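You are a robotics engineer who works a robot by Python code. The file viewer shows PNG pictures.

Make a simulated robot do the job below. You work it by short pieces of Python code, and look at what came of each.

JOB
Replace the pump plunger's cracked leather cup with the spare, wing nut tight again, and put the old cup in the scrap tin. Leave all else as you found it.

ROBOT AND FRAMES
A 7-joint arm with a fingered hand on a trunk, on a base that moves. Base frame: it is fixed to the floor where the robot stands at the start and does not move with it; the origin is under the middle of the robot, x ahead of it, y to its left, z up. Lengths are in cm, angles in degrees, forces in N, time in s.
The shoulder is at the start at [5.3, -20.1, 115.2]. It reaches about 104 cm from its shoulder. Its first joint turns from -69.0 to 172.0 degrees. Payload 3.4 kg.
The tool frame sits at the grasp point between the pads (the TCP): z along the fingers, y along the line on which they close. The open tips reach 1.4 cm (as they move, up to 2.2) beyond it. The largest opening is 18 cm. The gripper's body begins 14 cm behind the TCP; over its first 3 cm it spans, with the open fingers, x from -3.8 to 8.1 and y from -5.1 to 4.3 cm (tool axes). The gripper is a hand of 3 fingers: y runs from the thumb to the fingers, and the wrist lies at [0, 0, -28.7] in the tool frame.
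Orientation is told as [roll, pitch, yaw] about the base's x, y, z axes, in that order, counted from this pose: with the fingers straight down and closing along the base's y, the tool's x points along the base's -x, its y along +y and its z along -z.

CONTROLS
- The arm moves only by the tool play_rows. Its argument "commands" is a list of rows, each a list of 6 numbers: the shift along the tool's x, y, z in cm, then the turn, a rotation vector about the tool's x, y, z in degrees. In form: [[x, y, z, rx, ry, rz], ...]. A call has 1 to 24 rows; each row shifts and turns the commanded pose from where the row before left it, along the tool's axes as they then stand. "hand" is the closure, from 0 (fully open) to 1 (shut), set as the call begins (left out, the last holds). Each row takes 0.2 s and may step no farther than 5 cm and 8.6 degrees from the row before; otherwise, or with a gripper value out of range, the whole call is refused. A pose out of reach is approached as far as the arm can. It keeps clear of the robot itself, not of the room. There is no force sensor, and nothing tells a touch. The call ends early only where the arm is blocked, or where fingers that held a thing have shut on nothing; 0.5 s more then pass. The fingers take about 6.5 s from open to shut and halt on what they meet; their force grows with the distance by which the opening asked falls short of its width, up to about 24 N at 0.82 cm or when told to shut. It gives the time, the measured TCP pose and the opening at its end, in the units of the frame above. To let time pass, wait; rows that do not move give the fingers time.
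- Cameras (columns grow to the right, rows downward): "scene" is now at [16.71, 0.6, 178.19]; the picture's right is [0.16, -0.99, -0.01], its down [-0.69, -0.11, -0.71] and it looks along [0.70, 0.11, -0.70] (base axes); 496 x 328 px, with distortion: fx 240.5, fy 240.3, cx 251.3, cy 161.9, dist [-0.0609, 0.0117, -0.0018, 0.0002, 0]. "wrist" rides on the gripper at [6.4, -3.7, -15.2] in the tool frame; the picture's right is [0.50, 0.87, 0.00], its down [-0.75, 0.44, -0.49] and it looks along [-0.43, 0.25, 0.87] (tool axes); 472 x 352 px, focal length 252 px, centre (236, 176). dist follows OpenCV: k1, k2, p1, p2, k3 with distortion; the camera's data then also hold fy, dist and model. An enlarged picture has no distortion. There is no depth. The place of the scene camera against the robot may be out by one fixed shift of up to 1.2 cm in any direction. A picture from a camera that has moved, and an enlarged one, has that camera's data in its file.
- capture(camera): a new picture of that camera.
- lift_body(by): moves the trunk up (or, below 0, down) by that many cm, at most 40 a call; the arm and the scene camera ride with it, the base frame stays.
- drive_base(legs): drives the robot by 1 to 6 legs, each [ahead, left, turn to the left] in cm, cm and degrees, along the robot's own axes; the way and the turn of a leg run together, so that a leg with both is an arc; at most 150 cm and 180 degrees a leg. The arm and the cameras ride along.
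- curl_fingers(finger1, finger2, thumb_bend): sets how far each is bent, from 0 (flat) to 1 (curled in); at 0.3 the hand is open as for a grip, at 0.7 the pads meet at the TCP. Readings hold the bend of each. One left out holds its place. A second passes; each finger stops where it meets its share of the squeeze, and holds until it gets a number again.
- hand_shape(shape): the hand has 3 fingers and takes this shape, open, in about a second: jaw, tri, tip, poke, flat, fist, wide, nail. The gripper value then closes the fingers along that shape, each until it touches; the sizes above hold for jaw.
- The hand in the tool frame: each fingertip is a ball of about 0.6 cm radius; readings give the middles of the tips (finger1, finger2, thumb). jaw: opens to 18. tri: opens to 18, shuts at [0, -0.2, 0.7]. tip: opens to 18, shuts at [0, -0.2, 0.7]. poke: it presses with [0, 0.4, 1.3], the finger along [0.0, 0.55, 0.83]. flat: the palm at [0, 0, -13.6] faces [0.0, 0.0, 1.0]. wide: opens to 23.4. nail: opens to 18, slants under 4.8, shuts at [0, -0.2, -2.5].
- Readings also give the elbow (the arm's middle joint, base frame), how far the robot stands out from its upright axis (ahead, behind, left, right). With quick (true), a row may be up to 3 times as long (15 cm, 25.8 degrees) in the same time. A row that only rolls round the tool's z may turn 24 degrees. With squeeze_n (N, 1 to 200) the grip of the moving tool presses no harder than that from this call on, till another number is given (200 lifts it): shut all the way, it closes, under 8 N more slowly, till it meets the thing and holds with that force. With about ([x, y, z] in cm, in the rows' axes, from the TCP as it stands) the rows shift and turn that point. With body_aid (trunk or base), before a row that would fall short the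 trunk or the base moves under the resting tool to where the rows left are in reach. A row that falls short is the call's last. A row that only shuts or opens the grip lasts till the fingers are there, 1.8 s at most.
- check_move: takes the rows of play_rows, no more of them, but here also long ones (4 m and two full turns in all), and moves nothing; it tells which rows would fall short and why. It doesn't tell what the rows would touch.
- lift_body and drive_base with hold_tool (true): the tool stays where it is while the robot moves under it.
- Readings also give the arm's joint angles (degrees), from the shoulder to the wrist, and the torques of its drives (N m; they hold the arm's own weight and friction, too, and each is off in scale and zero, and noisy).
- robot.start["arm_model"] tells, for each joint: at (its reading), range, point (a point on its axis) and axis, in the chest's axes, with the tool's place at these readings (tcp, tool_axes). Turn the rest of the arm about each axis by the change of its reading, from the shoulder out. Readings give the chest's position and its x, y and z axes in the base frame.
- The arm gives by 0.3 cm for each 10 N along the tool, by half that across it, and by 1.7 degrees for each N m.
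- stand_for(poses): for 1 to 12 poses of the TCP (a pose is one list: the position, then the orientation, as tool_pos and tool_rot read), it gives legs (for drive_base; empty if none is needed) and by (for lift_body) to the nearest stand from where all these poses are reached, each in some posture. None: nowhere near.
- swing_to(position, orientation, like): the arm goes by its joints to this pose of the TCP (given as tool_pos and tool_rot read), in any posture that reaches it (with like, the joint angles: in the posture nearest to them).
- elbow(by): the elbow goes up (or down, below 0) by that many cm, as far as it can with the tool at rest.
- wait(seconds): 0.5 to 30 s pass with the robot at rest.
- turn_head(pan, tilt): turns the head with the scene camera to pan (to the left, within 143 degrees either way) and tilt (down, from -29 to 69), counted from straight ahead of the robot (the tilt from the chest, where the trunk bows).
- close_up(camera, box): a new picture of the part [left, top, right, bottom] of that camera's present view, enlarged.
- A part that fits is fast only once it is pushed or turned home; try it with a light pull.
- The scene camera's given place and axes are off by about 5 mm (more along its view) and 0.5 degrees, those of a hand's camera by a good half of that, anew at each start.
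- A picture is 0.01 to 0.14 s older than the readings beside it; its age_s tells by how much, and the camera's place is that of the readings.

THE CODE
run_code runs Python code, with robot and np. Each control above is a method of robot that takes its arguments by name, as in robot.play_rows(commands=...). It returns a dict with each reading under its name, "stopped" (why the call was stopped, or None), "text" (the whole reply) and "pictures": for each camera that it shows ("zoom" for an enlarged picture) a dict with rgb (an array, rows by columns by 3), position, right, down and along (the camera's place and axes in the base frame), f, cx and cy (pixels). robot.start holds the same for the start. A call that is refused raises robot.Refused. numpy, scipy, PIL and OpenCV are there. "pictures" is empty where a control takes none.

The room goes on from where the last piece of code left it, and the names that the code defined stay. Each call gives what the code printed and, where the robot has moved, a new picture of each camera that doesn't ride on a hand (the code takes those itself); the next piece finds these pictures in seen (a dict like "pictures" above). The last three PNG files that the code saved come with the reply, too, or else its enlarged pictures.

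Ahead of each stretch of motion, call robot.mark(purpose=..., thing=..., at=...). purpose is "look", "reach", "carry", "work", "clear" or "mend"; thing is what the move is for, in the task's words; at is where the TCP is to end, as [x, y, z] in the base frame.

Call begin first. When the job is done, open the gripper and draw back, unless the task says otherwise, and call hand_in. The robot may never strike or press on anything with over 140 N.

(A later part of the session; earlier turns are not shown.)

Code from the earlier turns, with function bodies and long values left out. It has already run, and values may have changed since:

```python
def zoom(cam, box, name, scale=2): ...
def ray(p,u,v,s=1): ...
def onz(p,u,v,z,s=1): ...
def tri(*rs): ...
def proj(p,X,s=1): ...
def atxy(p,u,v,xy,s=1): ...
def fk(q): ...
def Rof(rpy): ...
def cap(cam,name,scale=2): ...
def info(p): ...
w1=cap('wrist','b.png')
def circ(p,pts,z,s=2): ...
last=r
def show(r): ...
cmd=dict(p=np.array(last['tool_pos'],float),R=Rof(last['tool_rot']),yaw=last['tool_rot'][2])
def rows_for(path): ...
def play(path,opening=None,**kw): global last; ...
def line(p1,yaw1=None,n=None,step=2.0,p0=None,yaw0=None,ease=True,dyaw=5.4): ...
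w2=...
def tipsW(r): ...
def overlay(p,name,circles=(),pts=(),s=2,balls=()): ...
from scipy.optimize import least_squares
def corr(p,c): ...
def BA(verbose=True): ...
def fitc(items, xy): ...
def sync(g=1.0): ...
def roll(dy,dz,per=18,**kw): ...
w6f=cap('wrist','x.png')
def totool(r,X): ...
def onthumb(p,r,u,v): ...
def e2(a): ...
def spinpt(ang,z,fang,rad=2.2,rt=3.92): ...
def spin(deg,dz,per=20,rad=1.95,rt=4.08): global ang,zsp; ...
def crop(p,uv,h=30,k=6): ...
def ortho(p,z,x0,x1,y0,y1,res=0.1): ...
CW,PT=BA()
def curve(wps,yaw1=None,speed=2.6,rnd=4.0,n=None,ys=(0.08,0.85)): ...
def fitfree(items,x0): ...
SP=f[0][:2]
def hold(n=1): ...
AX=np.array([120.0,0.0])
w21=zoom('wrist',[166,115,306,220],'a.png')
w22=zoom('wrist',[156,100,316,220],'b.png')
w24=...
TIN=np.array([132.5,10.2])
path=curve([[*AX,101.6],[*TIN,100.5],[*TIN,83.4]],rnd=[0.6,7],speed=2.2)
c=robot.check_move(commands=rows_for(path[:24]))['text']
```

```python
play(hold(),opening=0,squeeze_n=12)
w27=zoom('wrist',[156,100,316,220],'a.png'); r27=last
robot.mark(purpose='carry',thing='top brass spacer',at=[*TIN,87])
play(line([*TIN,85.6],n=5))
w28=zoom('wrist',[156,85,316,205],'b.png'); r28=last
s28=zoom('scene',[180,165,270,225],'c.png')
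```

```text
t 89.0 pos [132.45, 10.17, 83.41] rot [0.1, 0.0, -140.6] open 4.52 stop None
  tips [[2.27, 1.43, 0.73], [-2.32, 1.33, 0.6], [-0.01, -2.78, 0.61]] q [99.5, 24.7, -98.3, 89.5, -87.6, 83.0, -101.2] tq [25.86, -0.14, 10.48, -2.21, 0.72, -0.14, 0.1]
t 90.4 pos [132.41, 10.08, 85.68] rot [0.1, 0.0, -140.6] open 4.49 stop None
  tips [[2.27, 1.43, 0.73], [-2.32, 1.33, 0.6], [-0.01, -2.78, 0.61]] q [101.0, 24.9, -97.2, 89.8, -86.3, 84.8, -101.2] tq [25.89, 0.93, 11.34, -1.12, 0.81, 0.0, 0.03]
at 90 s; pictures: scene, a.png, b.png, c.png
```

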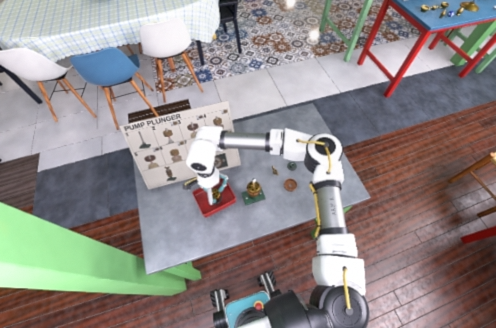

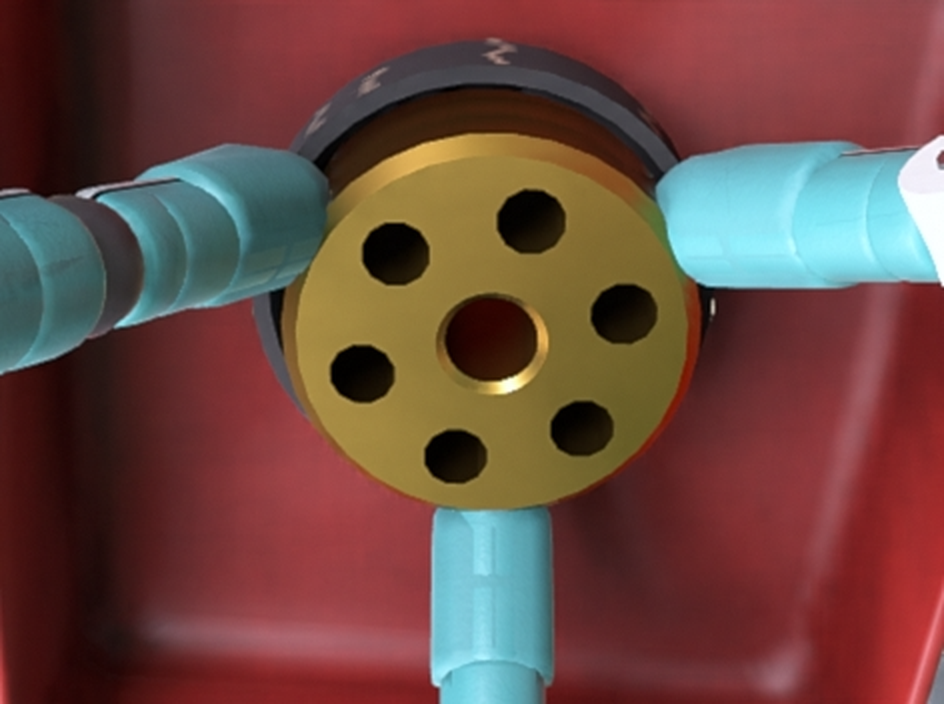

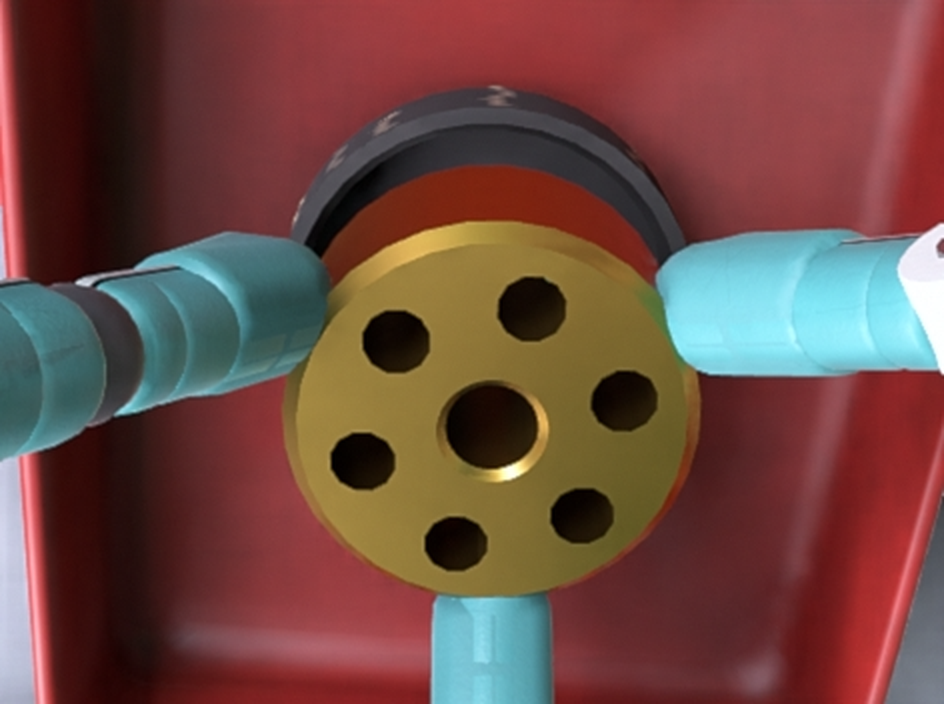

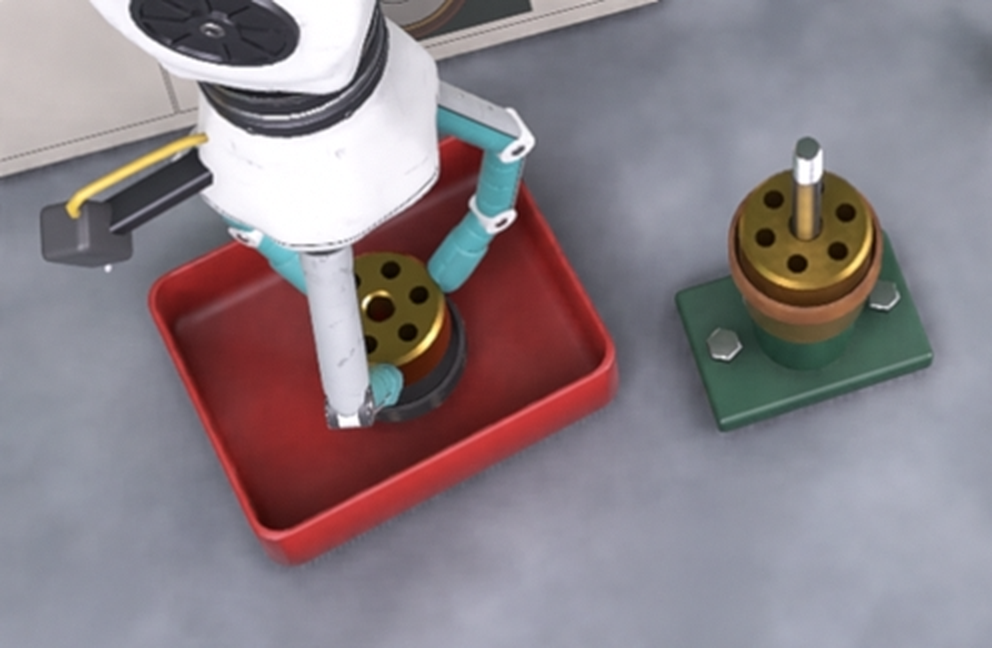

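```python
print('edge',[onz(corr(w6f,CW),*uv,80,2) for uv in [(10,414),(400,419),(900,424)]])
SPC=np.array([121.7,15.6])
path=curve([[*TIN,89],[*SPC,89],[*SPC,82.9]],rnd=[1.6,2.5],speed=2.2)
c=robot.check_move(commands=rows_for(path[:24]))['text'];print(c,len(path))
if c.startswith('every'):
    robot.mark(purpose='carry',thing='top brass spacer',at=[*SPC,83.0])
    play(path)
    w29=zoom('wrist',[156,100,316,220],'a.png'); r29=last
    w29f=cap('wrist','b.png'); s29=zoom('scene',[180,175,270,235],'c.png')
```

```text
edge [array([127.912,  39.014,  80.   ]), array([109.948,  14.538,  80.   ]), array([ 86.437, -17.734,  80.   ])]
every row is in reach
fingertips at the last pose, as now bent (base frame): [[124.4, 15.9, 82.3], [120.8, 13.0, 82.4], [120.0, 17.7, 82.3]] 14
t 93.7 pos [121.76, 15.6, 82.93] rot [0.1, 0.0, -140.6] open 4.49 stop None
  tips [[2.27, 1.43, 0.73], [-2.13, 1.46, 0.57], [-0.01, -2.78, 0.61]] q [100.4, 31.0, -99.8, 112.6, -90.1, 81.8, -84.4] tq [21.81, 0.12, 9.71, -1.59, 0.69, -0.28, -0.02]
at 94 s; pictures: scene, a.png, b.png, c.png
```

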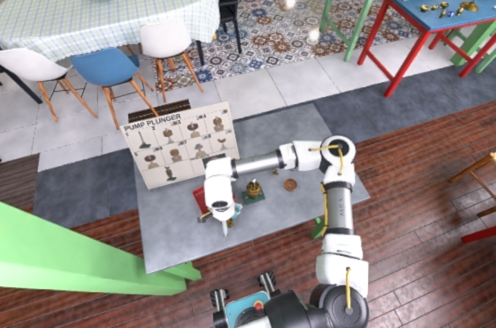

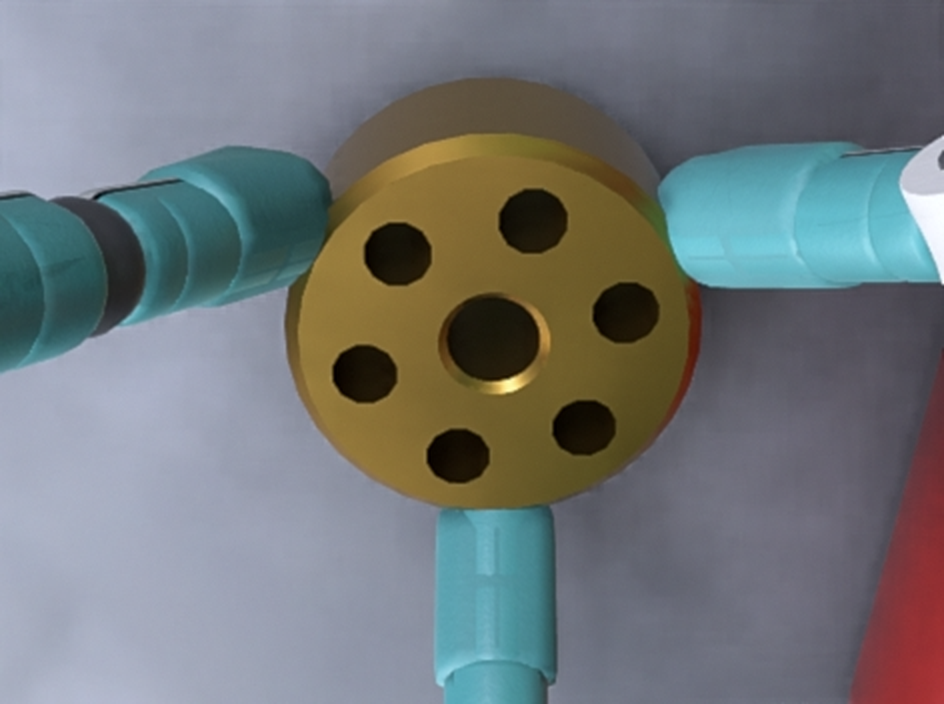

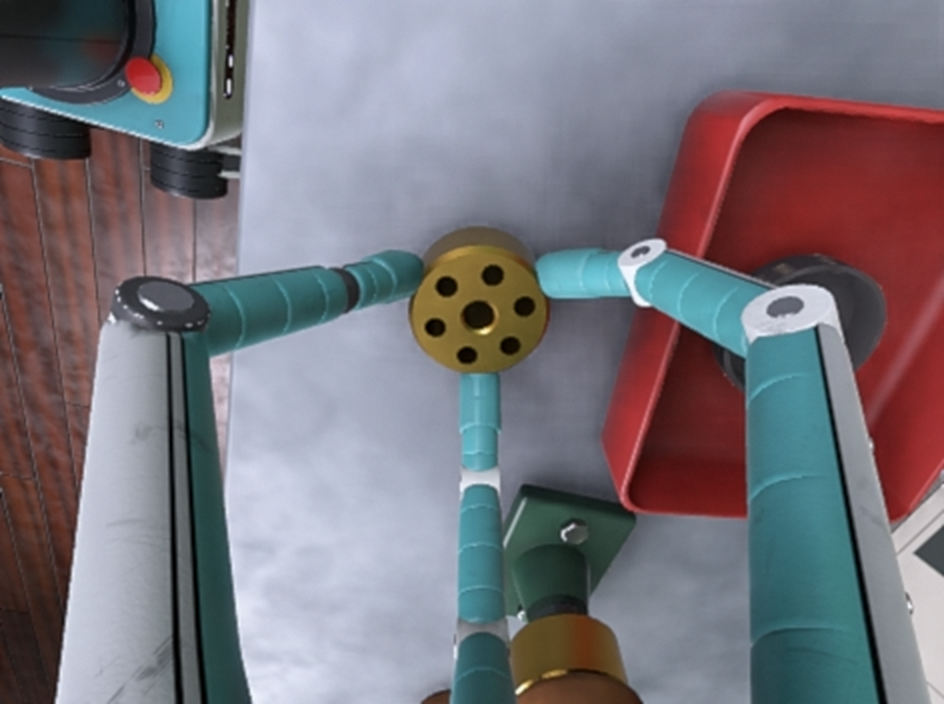

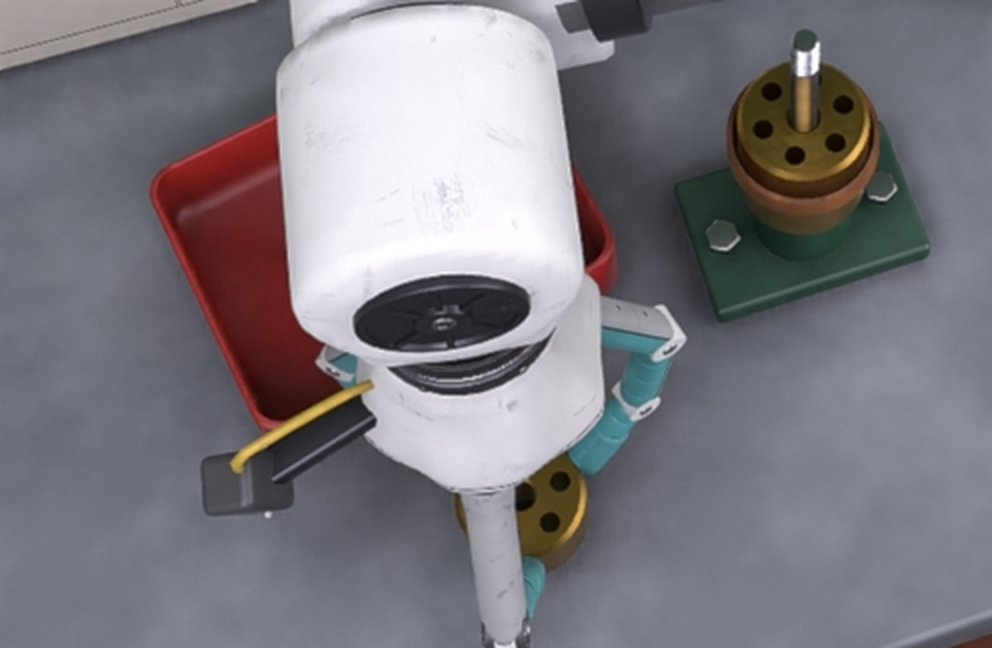

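```python
robot.mark(purpose='clear',thing='top brass spacer',at=[*SPC,88])
play(hold(),opening=6.0)
w30=zoom('wrist',[156,100,316,220],'a.png'); r30=last
robot.mark(purpose='reach',thing='spare leather cup',at=[*SP,81.6])
path=curve([[*SPC,100],[*SP,100],[*SP,83.6]],rnd=[8,8],speed=4)
c=robot.check_move(commands=rows_for(path[:24]))['text'];print(c,len(path))
if c.startswith('every'):
    play(path,opening=7.2)
    w31=zoom('wrist',[156,90,316,210],'b.png'); r31=last
```

```text
t 94.9 pos [121.76, 15.55, 82.91] rot [0.1, 0.0, -140.6] open 5.95 stop None
  tips [[3.11, 1.72, 0.76], [-3.13, 1.78, 0.74], [-0.04, -3.62, 0.76]] q [100.4, 31.1, -99.8, 112.5, -90.2, 81.7, -84.6] tq [20.81, 0.33, 8.08, -0.6, 0.6, -0.13, 0.08]
every row is in reach
fingertips at the last pose, as now bent (base frame): [[113.2, -12.9, 83.0], [108.4, -16.8, 83.0], [107.3, -10.7, 83.0]] 23
t 100.1 pos [109.67, -13.43, 83.79] rot [0.0, 0.0, -140.6] open 7.16 stop None
  tips [[3.73, 2.07, 0.69], [-3.63, 1.97, 0.69], [-0.04, -4.14, 0.65]] q [98.6, 69.1, -96.2, 103.4, -90.7, 85.7, -131.5] tq [16.43, -1.2, 9.18, -1.74, 0.55, -0.19, 0.0]
at 100 s; pictures: scene, a.png, b.png
```

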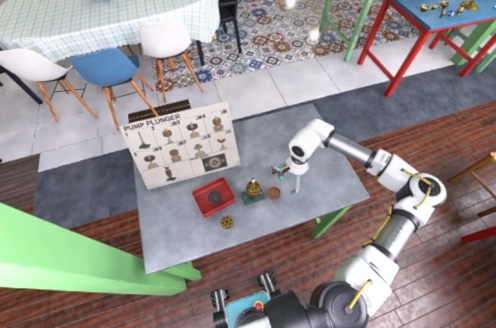

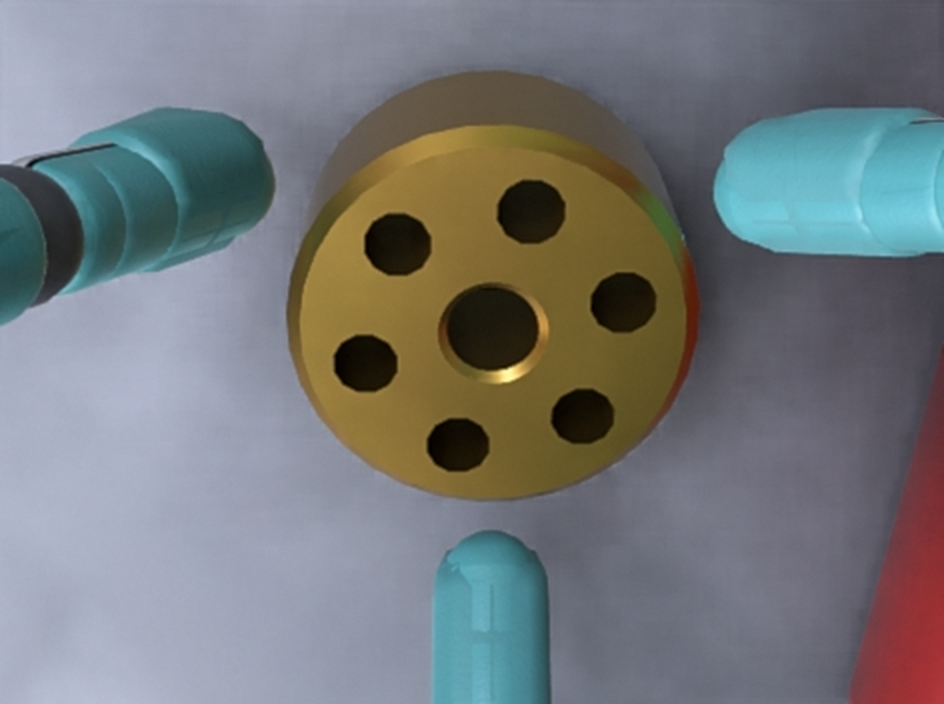

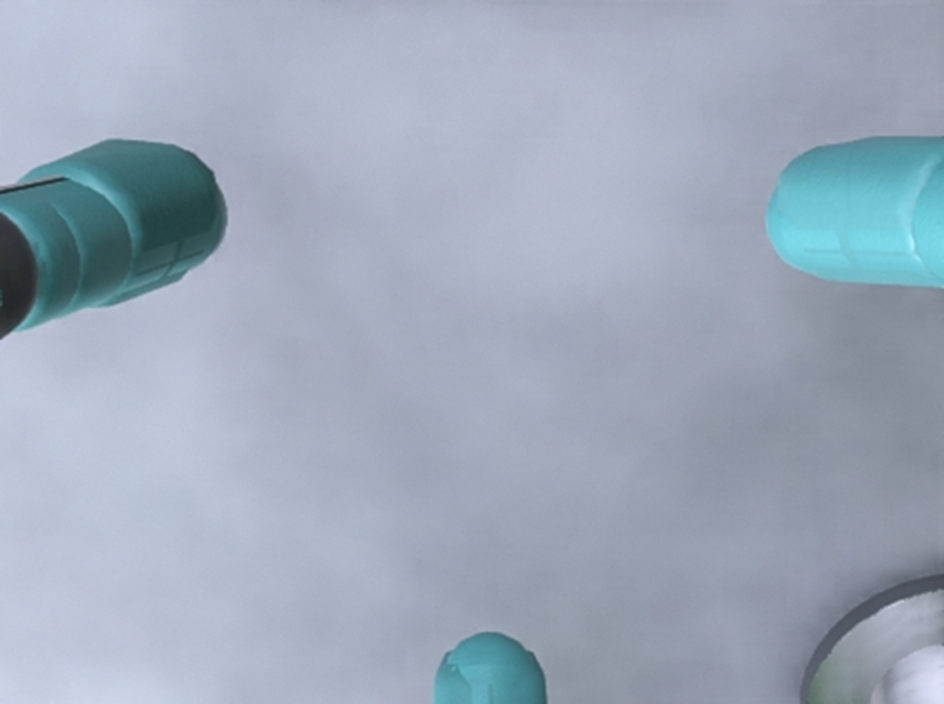

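```python
w31f=cap('wrist','a.png'); s31=zoom('scene',[185,145,325,238],'b.png'); s31b=zoom('scene',[238,170,298,210],'c.png')
```

```text
at 100 s; pictures: a.png, b.png, c.png
```

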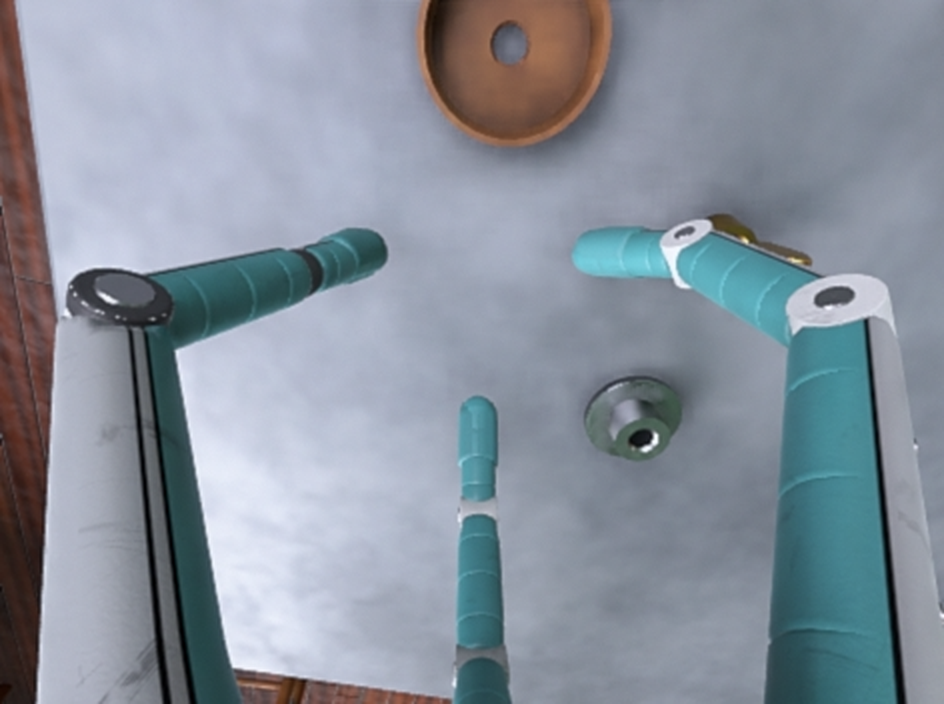

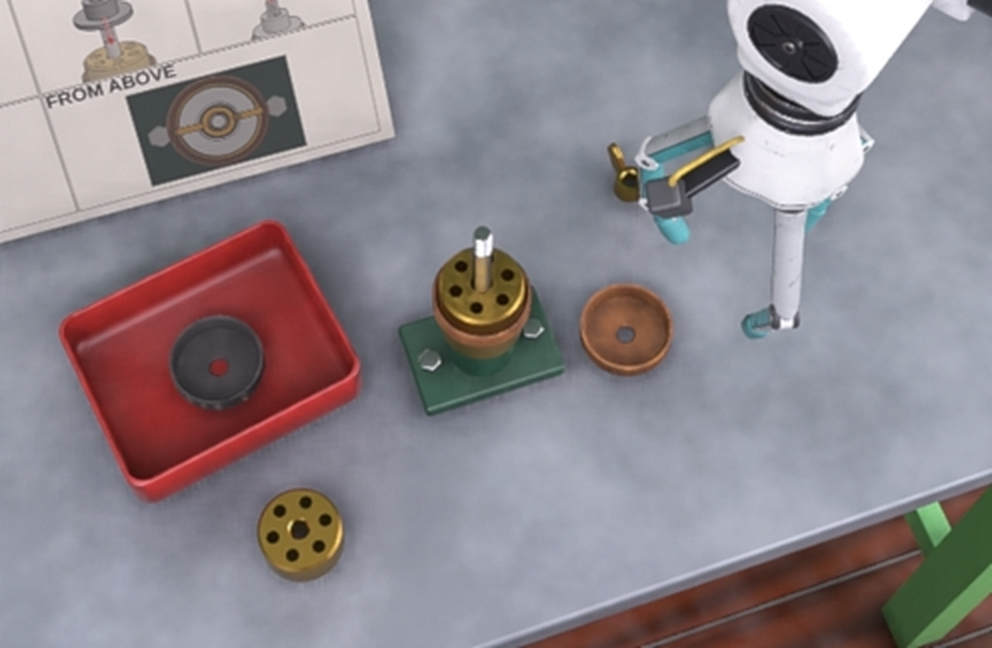

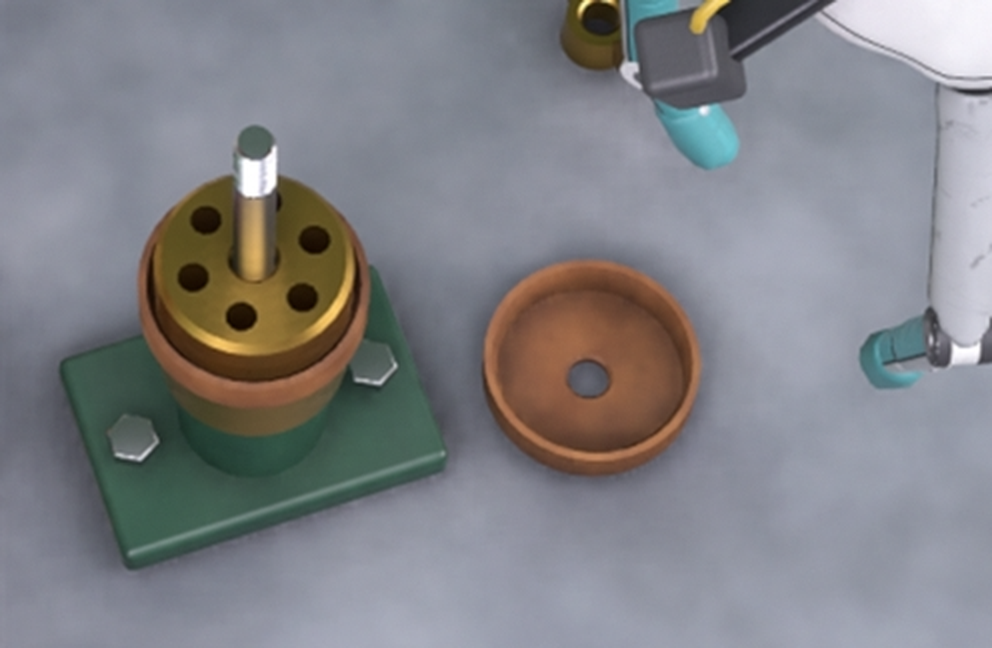

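```python
w31z=zoom('wrist',[200,0,312,84],'a.png')
print(onz(corr(w31f,CW),510,43,80.15,2), circ(corr(w31f,CW),[(418,30),(612,20),(515,147),(445,113),(582,112)],81.5))
print('spacer',onz(corr(w30,CW),494,333,82.7,2),'washer',onz(corr(w21,CW),478,294,81.7,2), onz(corr(w31f,CW),641,438,81.7,2))
```

```text
[113.338  -6.111  80.15 ] (array([113.374,  -6.175]), np.float64(5.747), 0.015)
spacer [121.719  15.659  82.7  ] washer [113.976 -22.129  81.7  ] [113.948 -22.206  81.7  ]
at 100 s; pictures: a.png
```

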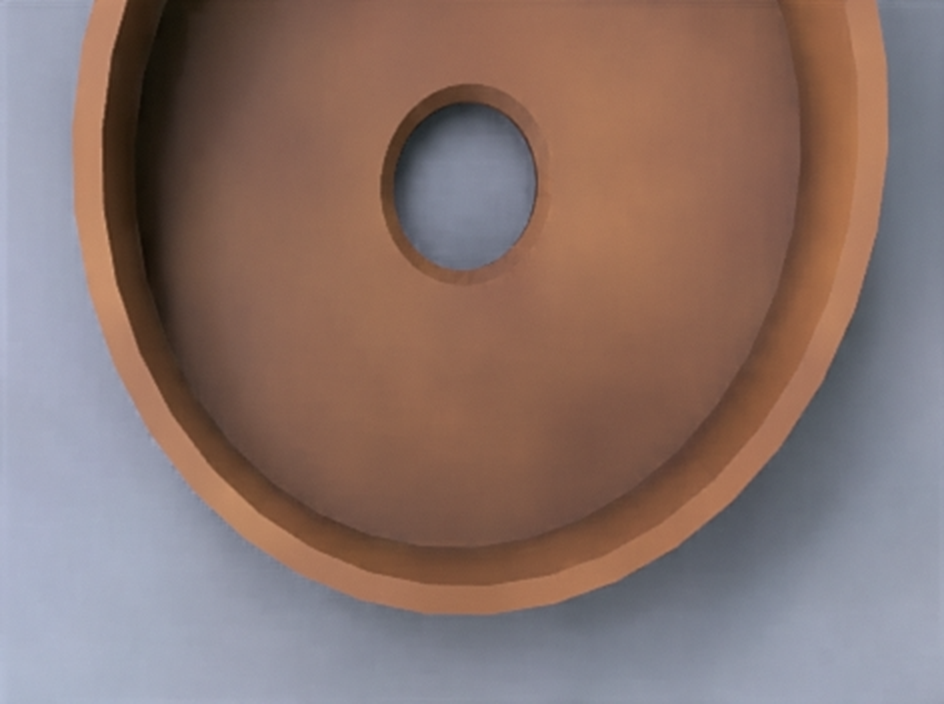

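```python
SP=np.array([113.35,-6.13])
def clear(path):
    out=[]
    for p,y in path:
        R=Rof([0,0,y]); S=[(np.array([6.4,-3.7,-15.6]),2.2),(np.array([0,0,-15.]),5.6)]
        for a in (30,150,270):
            for (r0,z0),(r1,z1) in (((3,-14),(7.2,-7.2)),((7.2,-7.2),(4.2,0.7))):
                for t in np.linspace(0,1,8): S.append((np.r_[(r0+(r1-r0)*t)*e2(a),z0+(z1-z0)*t],1.1))
        m=99
        for c,rad in S:
            w=p+R@c; d=np.linalg.norm(w[:2]-AX)
            for rr,zt_ in ((0.5,96.9),(2.9,90.4)):
                m=min(m,np.hypot(max(d-rr,0),max(w[2]-zt_,0))-rad)
        out.append(round(float(m),1))
    return out
p0=cmd['p'].copy(); y0=cmd['yaw']; n=21; path=[]
w=np.minimum(np.minimum(np.arange(1,n+1)/2.5,1),np.arange(n,0,-1)/4.0); w=np.cumsum(w)/w.sum()
for i in range(1,n+1):
    t=i/n; s=np.clip((t-0.4)/0.6,0,1); s=s*s*(3-2*s)
    path.append((np.r_[p0[:2]+(SP-p0[:2])*s,83.6+0.9*np.sin(np.pi*t)],y0+(78-y0)*w[i-1]))
print(clear(path), np.abs(np.array(rows_for(path))[:,5]).max())
c=robot.check_move(commands=rows_for(path))['text'];print(c)
if c.startswith('every') and min(clear(path))>2:
    robot.mark(purpose='reach',thing='spare leather cup',at=[*SP,81.6])
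    play(path)
    w32=zoom('wrist',[156,90,316,210],'a.png'); r32=last; s32=zoom('scene',[228,150,318,210],'b.png')
```

```text
[7.5, 7.3, 7.2, 7.3, 7.7, 8.1, 7.4, 6.7, 6.2, 5.6, 5.0, 4.4, 3.8, 3.4, 3.1, 3.0, 3.1, 3.3, 3.3, 3.3, 3.1] 7.5561
every row is in reach
fingertips at the last pose, as now bent (base frame): [[110.5, -9.4, 83.0], [112.1, -2.2, 83.0], [117.4, -7.1, 83.0]]
t 104.7 pos [113.34, -6.21, 83.71] rot [0.0, 0.0, 78.2] open 7.16 stop None
  tips [[3.73, 2.07, 0.69], [-3.63, 1.97, 0.69], [-0.04, -4.14, 0.65]] q [99.3, 61.7, -96.9, 108.6, -90.4, 85.3, 22.3] tq [17.6, -0.43, 9.59, -0.94, 0.45, -0.31, 0.01]
at 105 s; pictures: scene, a.png, b.png
```

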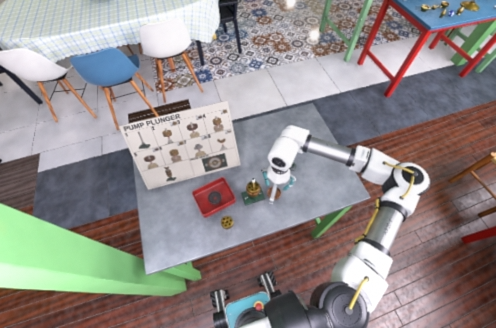

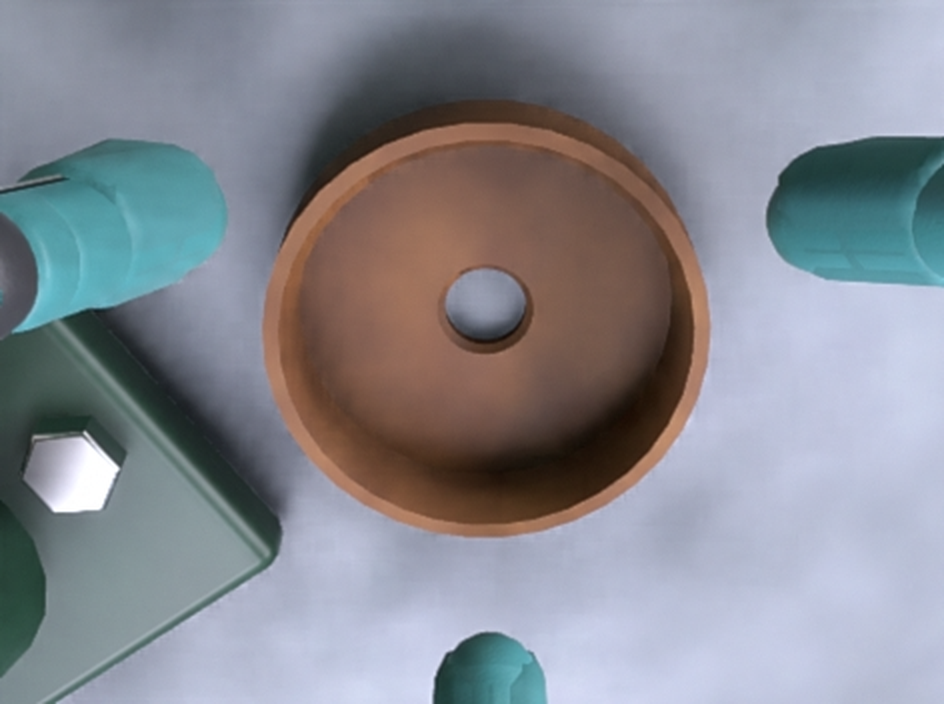

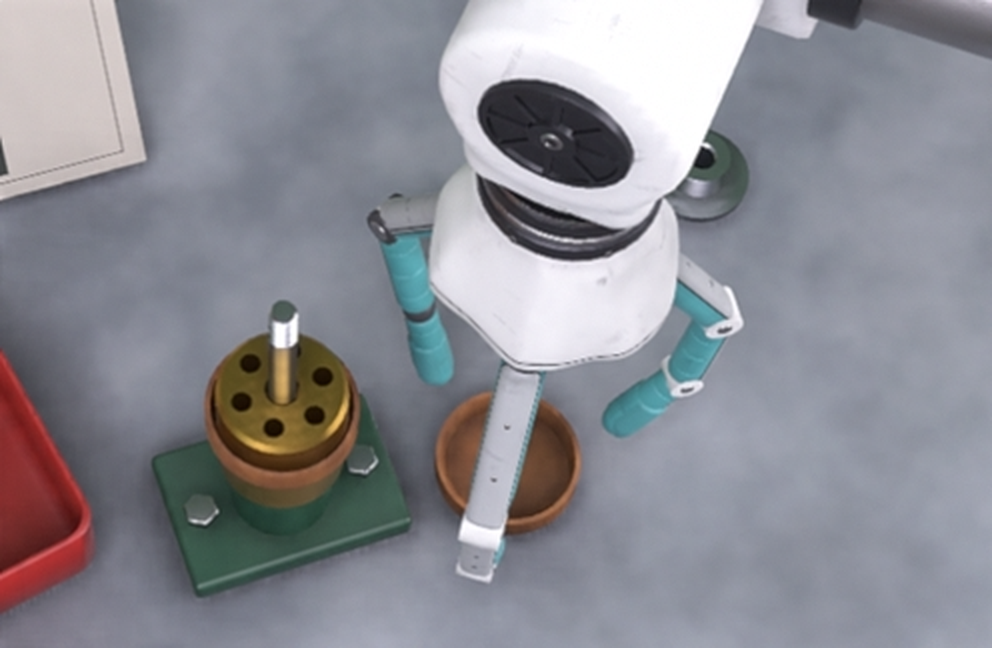

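```python
rim32=[(263,330),(487,122),(710,330),(487,537),(330,180),(645,180),(333,480),(640,481)]
f=fitfree([(w32,rim32),(w31z,[(73,150),(888,130),(460,615),(160,448),(820,390),(620,578),(290,568)])],[113.3,-6.1,81.5,5.7]);print(f)
c,d,_=circ(corr(w32,CW),rim32,f[0][2]); print(c,d)
print(tri(ray(corr(w32,CW),486,308,2),ray(corr(w31z,CW),466,185,2)))
```

```text
(array([113.371,  -6.146,  81.681,   5.713]), np.float64(0.07612769541996744))
[113.409  -6.126] 5.677
(array([113.368,  -6.14 ,  80.433]), [0.04, 0.04])
at 105 s; pictures: none, as the robot has not moved
```

```python
play(line([113.39,-6.1,81.55],n=5))
play(hold(),opening=0,squeeze_n=9)
w33=zoom('wrist',[156,100,316,220],'a.png'); r33=last
```

```text
t 106.0 pos [113.38, -6.25, 81.49] rot [0.0, -0.1, 78.2] open 7.16 stop None
  tips [[3.73, 2.07, 0.69], [-3.63, 1.97, 0.69], [-0.04, -4.14, 0.65]] q [98.0, 61.3, -98.8, 108.1, -91.8, 82.7, 22.3] tq [17.98, -0.91, 8.78, -0.76, 0.42, -0.16, 0.2]
t 107.6 pos [113.37, -6.24, 81.48] rot [0.0, -0.1, 78.2] open 5.39 stop None
  tips [[2.8, 1.7, 0.78], [-2.96, 1.74, 0.65], [0.0, -2.98, 0.64]] q [98.0, 61.4, -98.8, 108.1, -91.8, 82.7, 22.3] tq [17.59, -0.25, 8.96, -0.03, 0.55, -0.04, 0.02]
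at 108 s; pictures: scene, a.png
```

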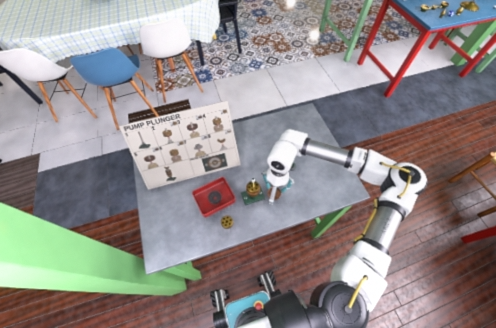

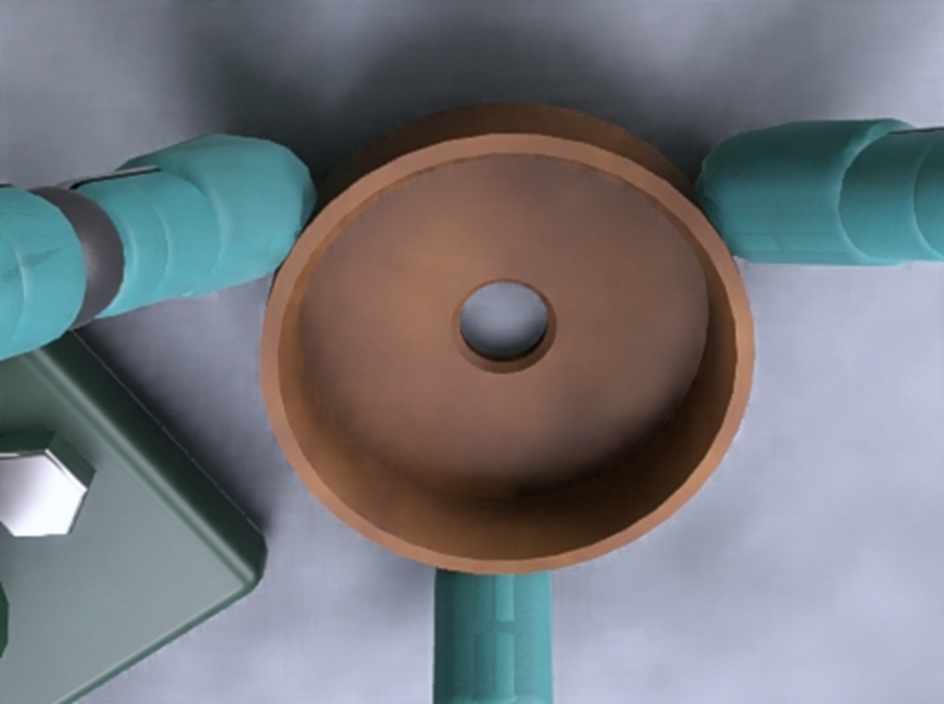

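```python
robot.mark(purpose='carry',thing='spare leather cup',at=[*AX,91.85])
p0=cmd['p'].copy()
path=curve([[*p0[:2],100.6],[*AX,100.2],[*AX,98.8]],rnd=[3,1],speed=2.4)
print(min(clear(path)),len(path))
play(path)
w34=zoom('wrist',[156,100,316,220],'a.png'); r34=last
w34z=zoom('wrist',[206,128,276,181],'b.png')
s34=zoom('scene',[228,160,282,196],'c.png')
```

```text
2.8 18
t 111.9 pos [119.94, -0.06, 98.87] rot [0.0, -0.1, 78.2] open 5.24 stop None
  tips [[2.91, 1.72, 0.68], [-2.96, 1.74, 0.65], [-0.01, -3.15, 0.74]] q [111.3, 47.6, -91.1, 102.3, -78.1, 97.5, 30.8] tq [20.07, -2.12, 9.33, -2.5, 0.53, -0.18, -0.1]
at 112 s; pictures: scene, a.png, b.png, c.png
```

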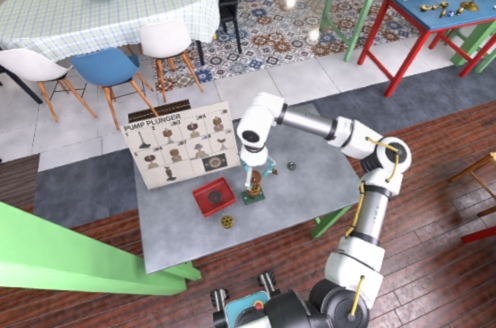

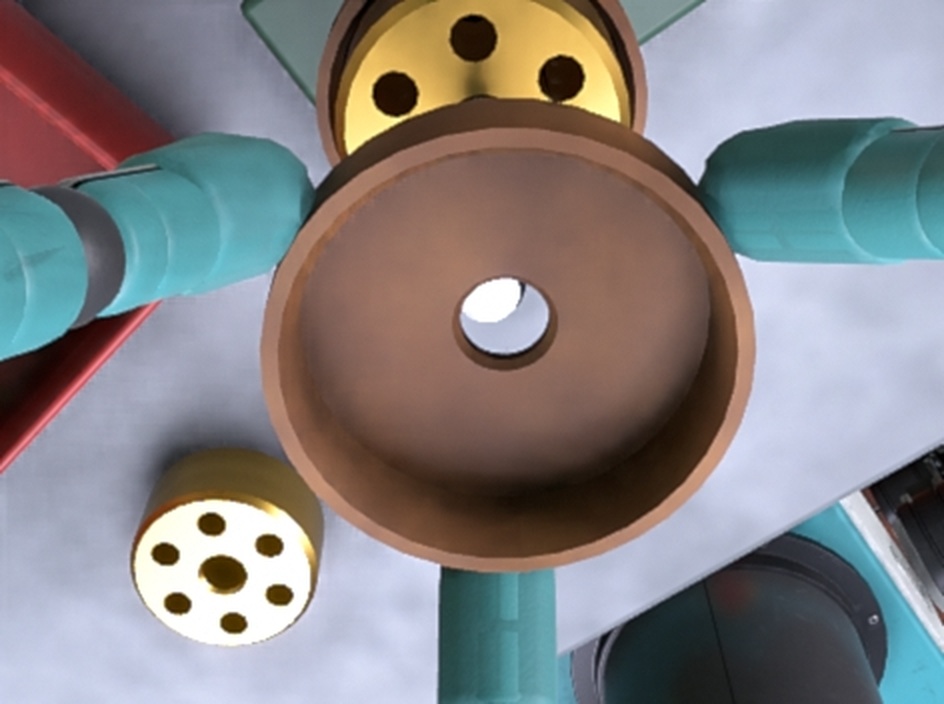

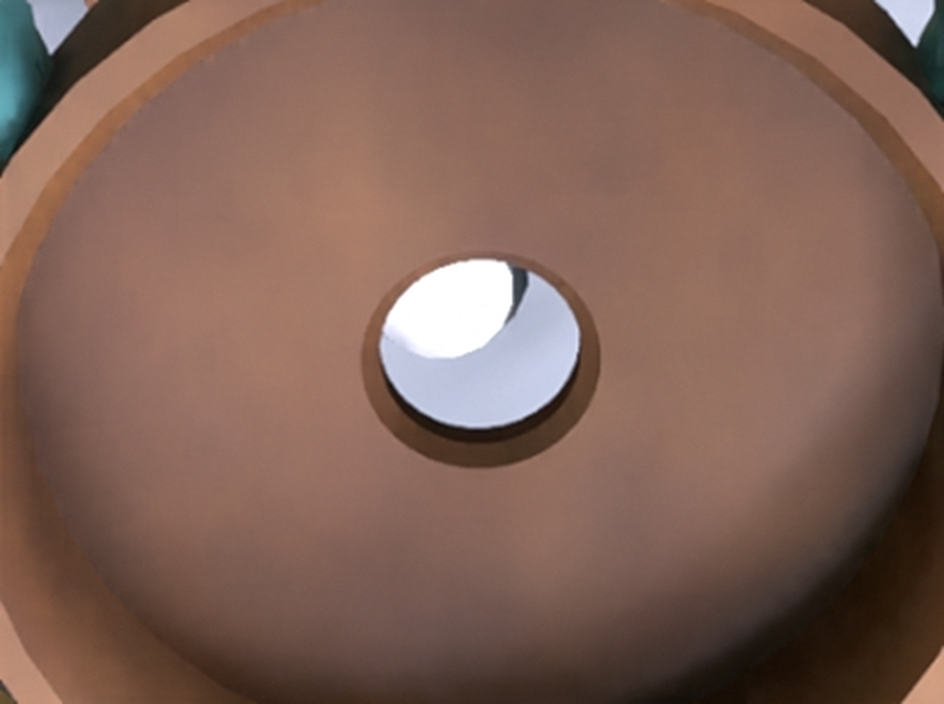

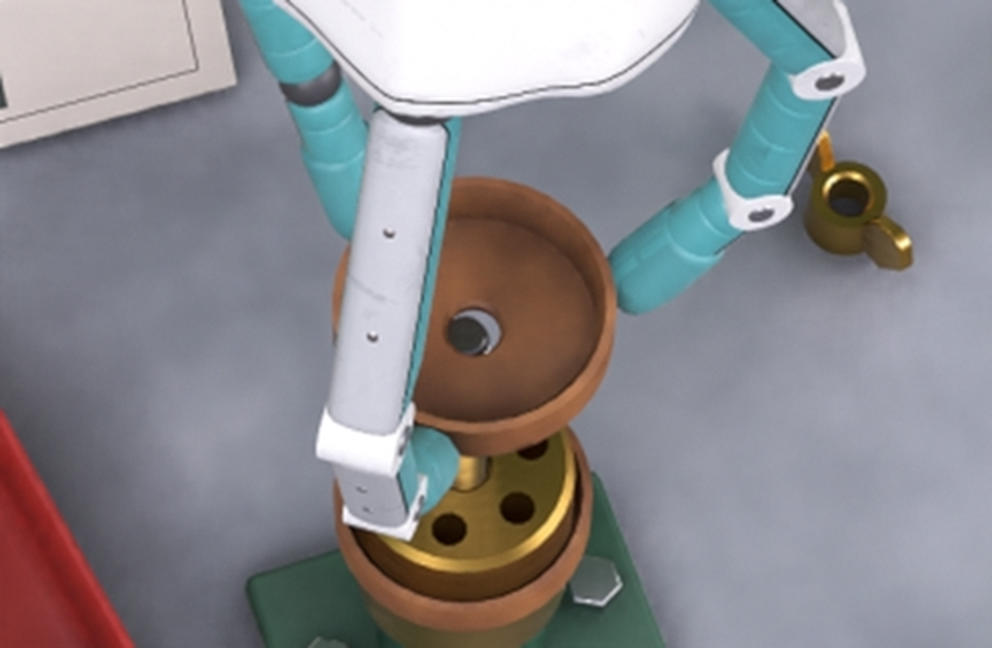

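```python
def rel(X0,pairs):
    # offset d such that X0+d appears shifted by (uv2-uv1) in each picture
    def res(d): return np.concatenate([((proj(p,X0+d,2)[0]-proj(p,X0,2)[0])-(np.array(b)-a))*np.linalg.norm(X0-p['position'])/(2*p['f']) for p,a,b in pairs])
    s=least_squares(res,np.zeros(3)); return s.x,s.fun
print(rel(np.array([*AX,97.4]),[(corr(w34z,CW),(480,343),(442,296)),(s34,(474,332),(467,333))]))
print(onz(corr(w34z,CW),442,296,96.8,2),onz(corr(w34z,CW),480,343,97.47,2))
```

```text
(array([ 0.22 , -0.049, -0.389]), array([ 0.014, -0.002, -0.014, -0.002]))
[119.92    0.187  96.8  ] [119.734   0.111  97.47 ]
at 112 s; pictures: none, as the robot has not moved
```

```python
cxy=AX+[0.2,0.0]
play(line([*cxy,98.6],n=2,ease=False)+line([*cxy,97.3],p0=[*cxy,98.6],n=5,ease=False))
w35=zoom('wrist',[156,100,316,220],'a.png'); r35=last
s35=zoom('scene',[228,160,282,196],'c.png')
```

```text
t 113.6 pos [120.12, 0.01, 97.48] rot [0.0, 0.0, 78.2] open 5.14 stop None
  tips [[2.91, 1.72, 0.68], [-2.96, 1.74, 0.65], [-0.01, -3.15, 0.74]] q [110.1, 47.6, -91.5, 102.6, -79.2, 96.4, 30.9] tq [20.41, -2.09, 9.27, -1.89, 0.5, -0.1, 0.02]
at 114 s; pictures: scene, a.png, c.png
```

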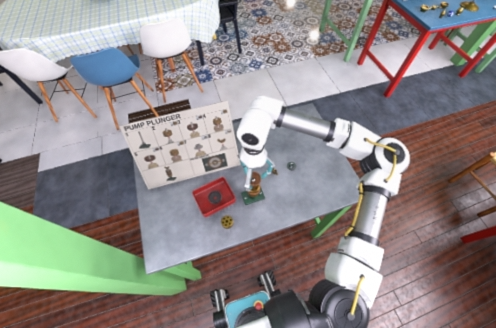

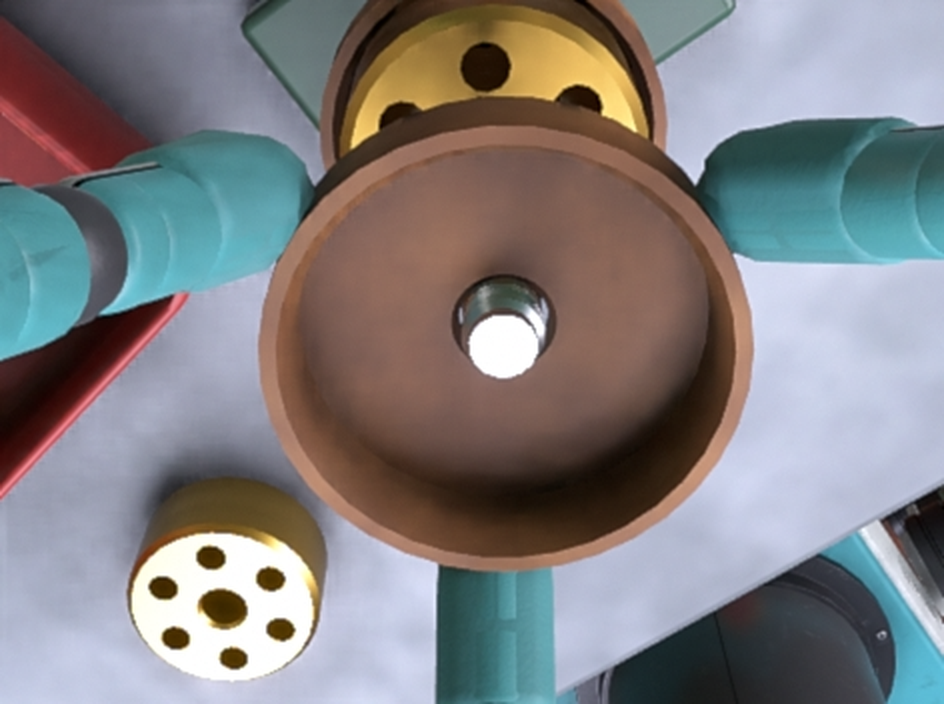

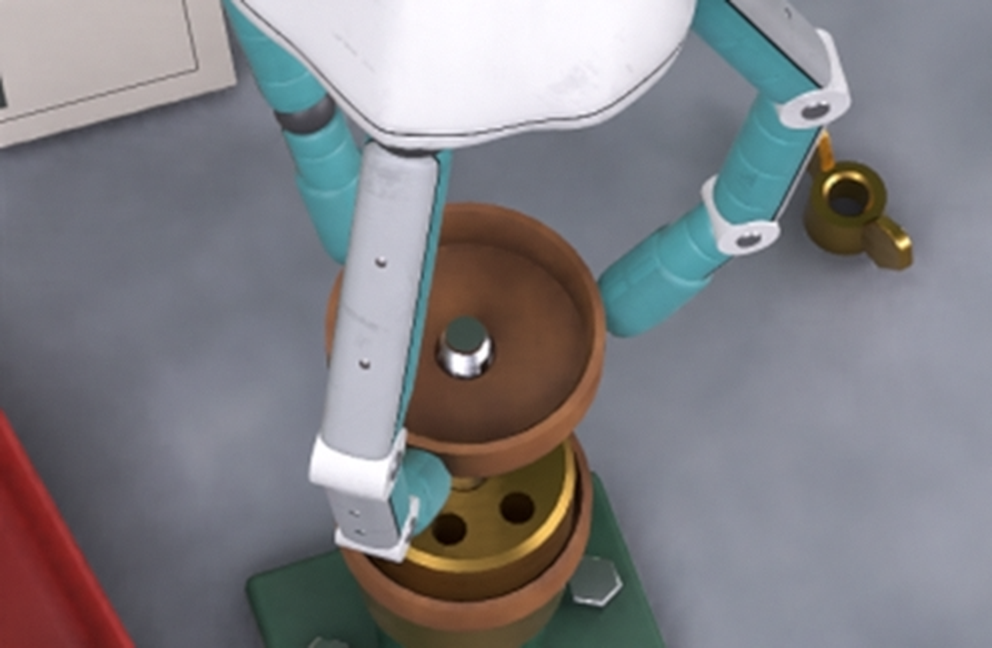

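```python
play(line([*cxy,91.7],n=10))
w36=zoom('wrist',[156,100,316,220],'a.png'); r36=last
s36=zoom('scene',[228,165,282,201],'c.png')
```

```text
t 116.1 pos [120.14, -0.06, 92.12] rot [-0.1, -0.2, 78.2] open 5.39 stop None
  tips [[2.91, 1.72, 0.68], [-2.87, 1.77, 0.63], [-0.01, -3.15, 0.74]] q [105.2, 48.3, -93.1, 104.3, -83.6, 91.9, 31.4] tq [17.21, -2.01, 6.67, -2.12, 0.05, -0.16, 0.09]
at 116 s; pictures: scene, a.png, c.png
```

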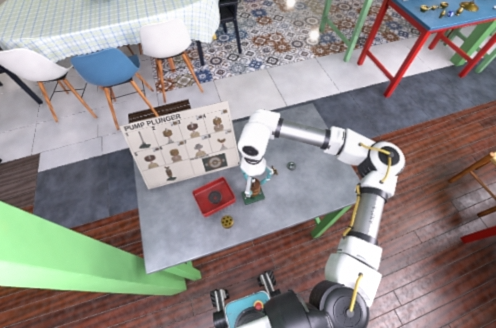

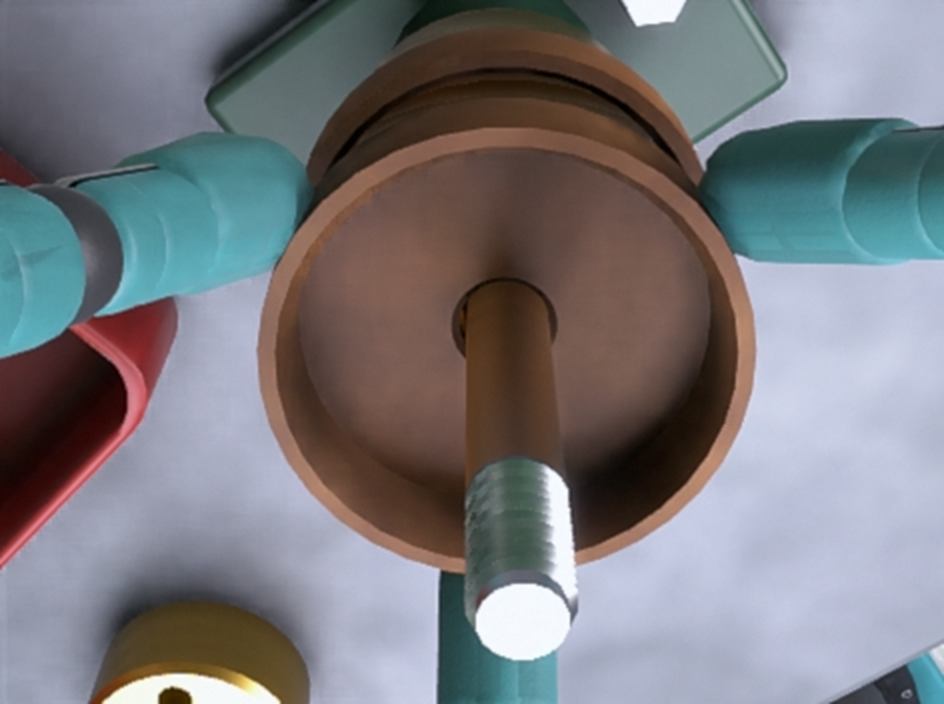

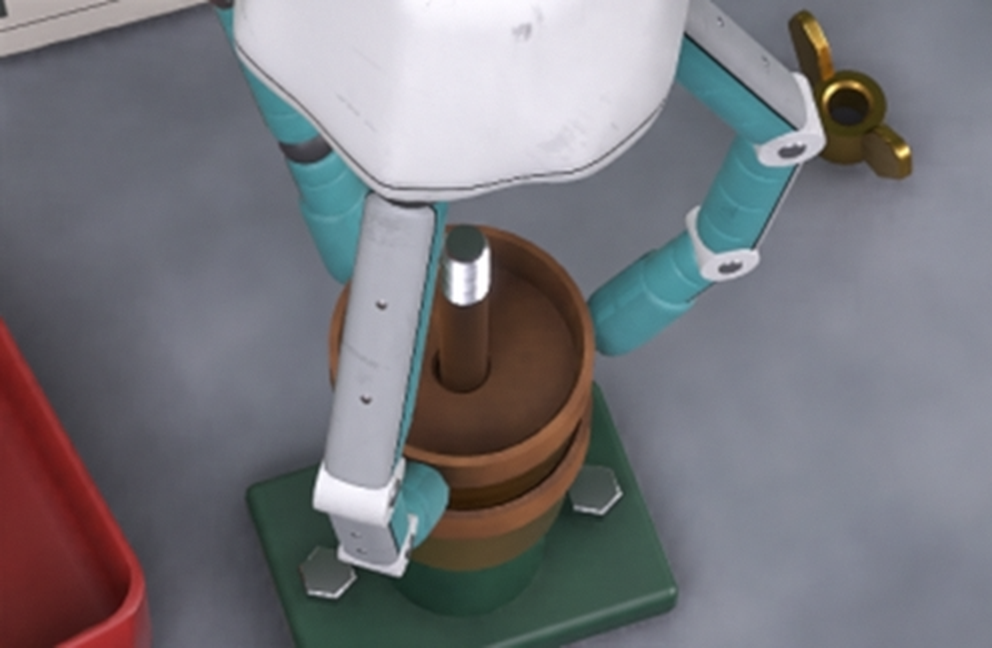

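```python
robot.mark(purpose='clear',thing='spare leather cup',at=[*AX,100])
play(hold(),opening=6.6)
w37=zoom('wrist',[156,100,316,220],'a.png'); r37=last
SPC2=np.array([121.7,15.68])
robot.mark(purpose='reach',thing='top brass spacer',at=[*SPC2,82.65])
path=curve([[*cxy,101],[*SPC2,100],[*SPC2,85.2]],159.3,rnd=[2.5,6],speed=3,ys=(0.05,0.95))
c=robot.check_move(commands=rows_for(path[:24]))['text'];print(c,len(path),clear(path))
if c.startswith('every'):
    play(path)
    w38=zoom('wrist',[156,90,316,210],'b.png'); r38=last; s38=zoom('scene',[228,165,282,201],'c.png')
```

```text
t 117.3 pos [120.09, -0.01, 91.78] rot [0.0, -0.2, 78.2] open 6.64 stop None
  tips [[3.24, 1.91, 0.71], [-3.37, 1.99, 0.69], [0.02, -3.89, 0.73]] q [105.0, 48.3, -93.2, 104.3, -83.8, 91.7, 31.5] tq [21.21, -0.62, 9.16, -1.99, 0.54, -0.08, 0.04]
every row is in reach
fingertips at the last pose, as now bent (base frame): [[124.1, 12.5, 84.6], [117.9, 14.9, 84.5], [123.1, 19.2, 84.5]] 19 [0.4, 1.0, 2.2, 2.5, 2.5, 3.0, 2.2, 2.1, 3.8, 6.2, 8.3, 9.2, 8.6, 8.3, 8.1, 8.1, 8.1, 8.1, 8.1]
t 121.5 pos [121.8, 15.74, 85.25] rot [0.3, 0.1, 159.1] open 6.64 stop None
  tips [[3.38, 2.05, 0.69], [-3.37, 1.99, 0.69], [0.02, -3.89, 0.73]] q [97.9, 31.3, -93.2, 112.6, -90.2, 87.6, -24.2] tq [20.48, -0.56, 8.52, -0.41, 0.45, -0.22, 0.06]
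at 122 s; pictures: scene, a.png, b.png, c.png
```

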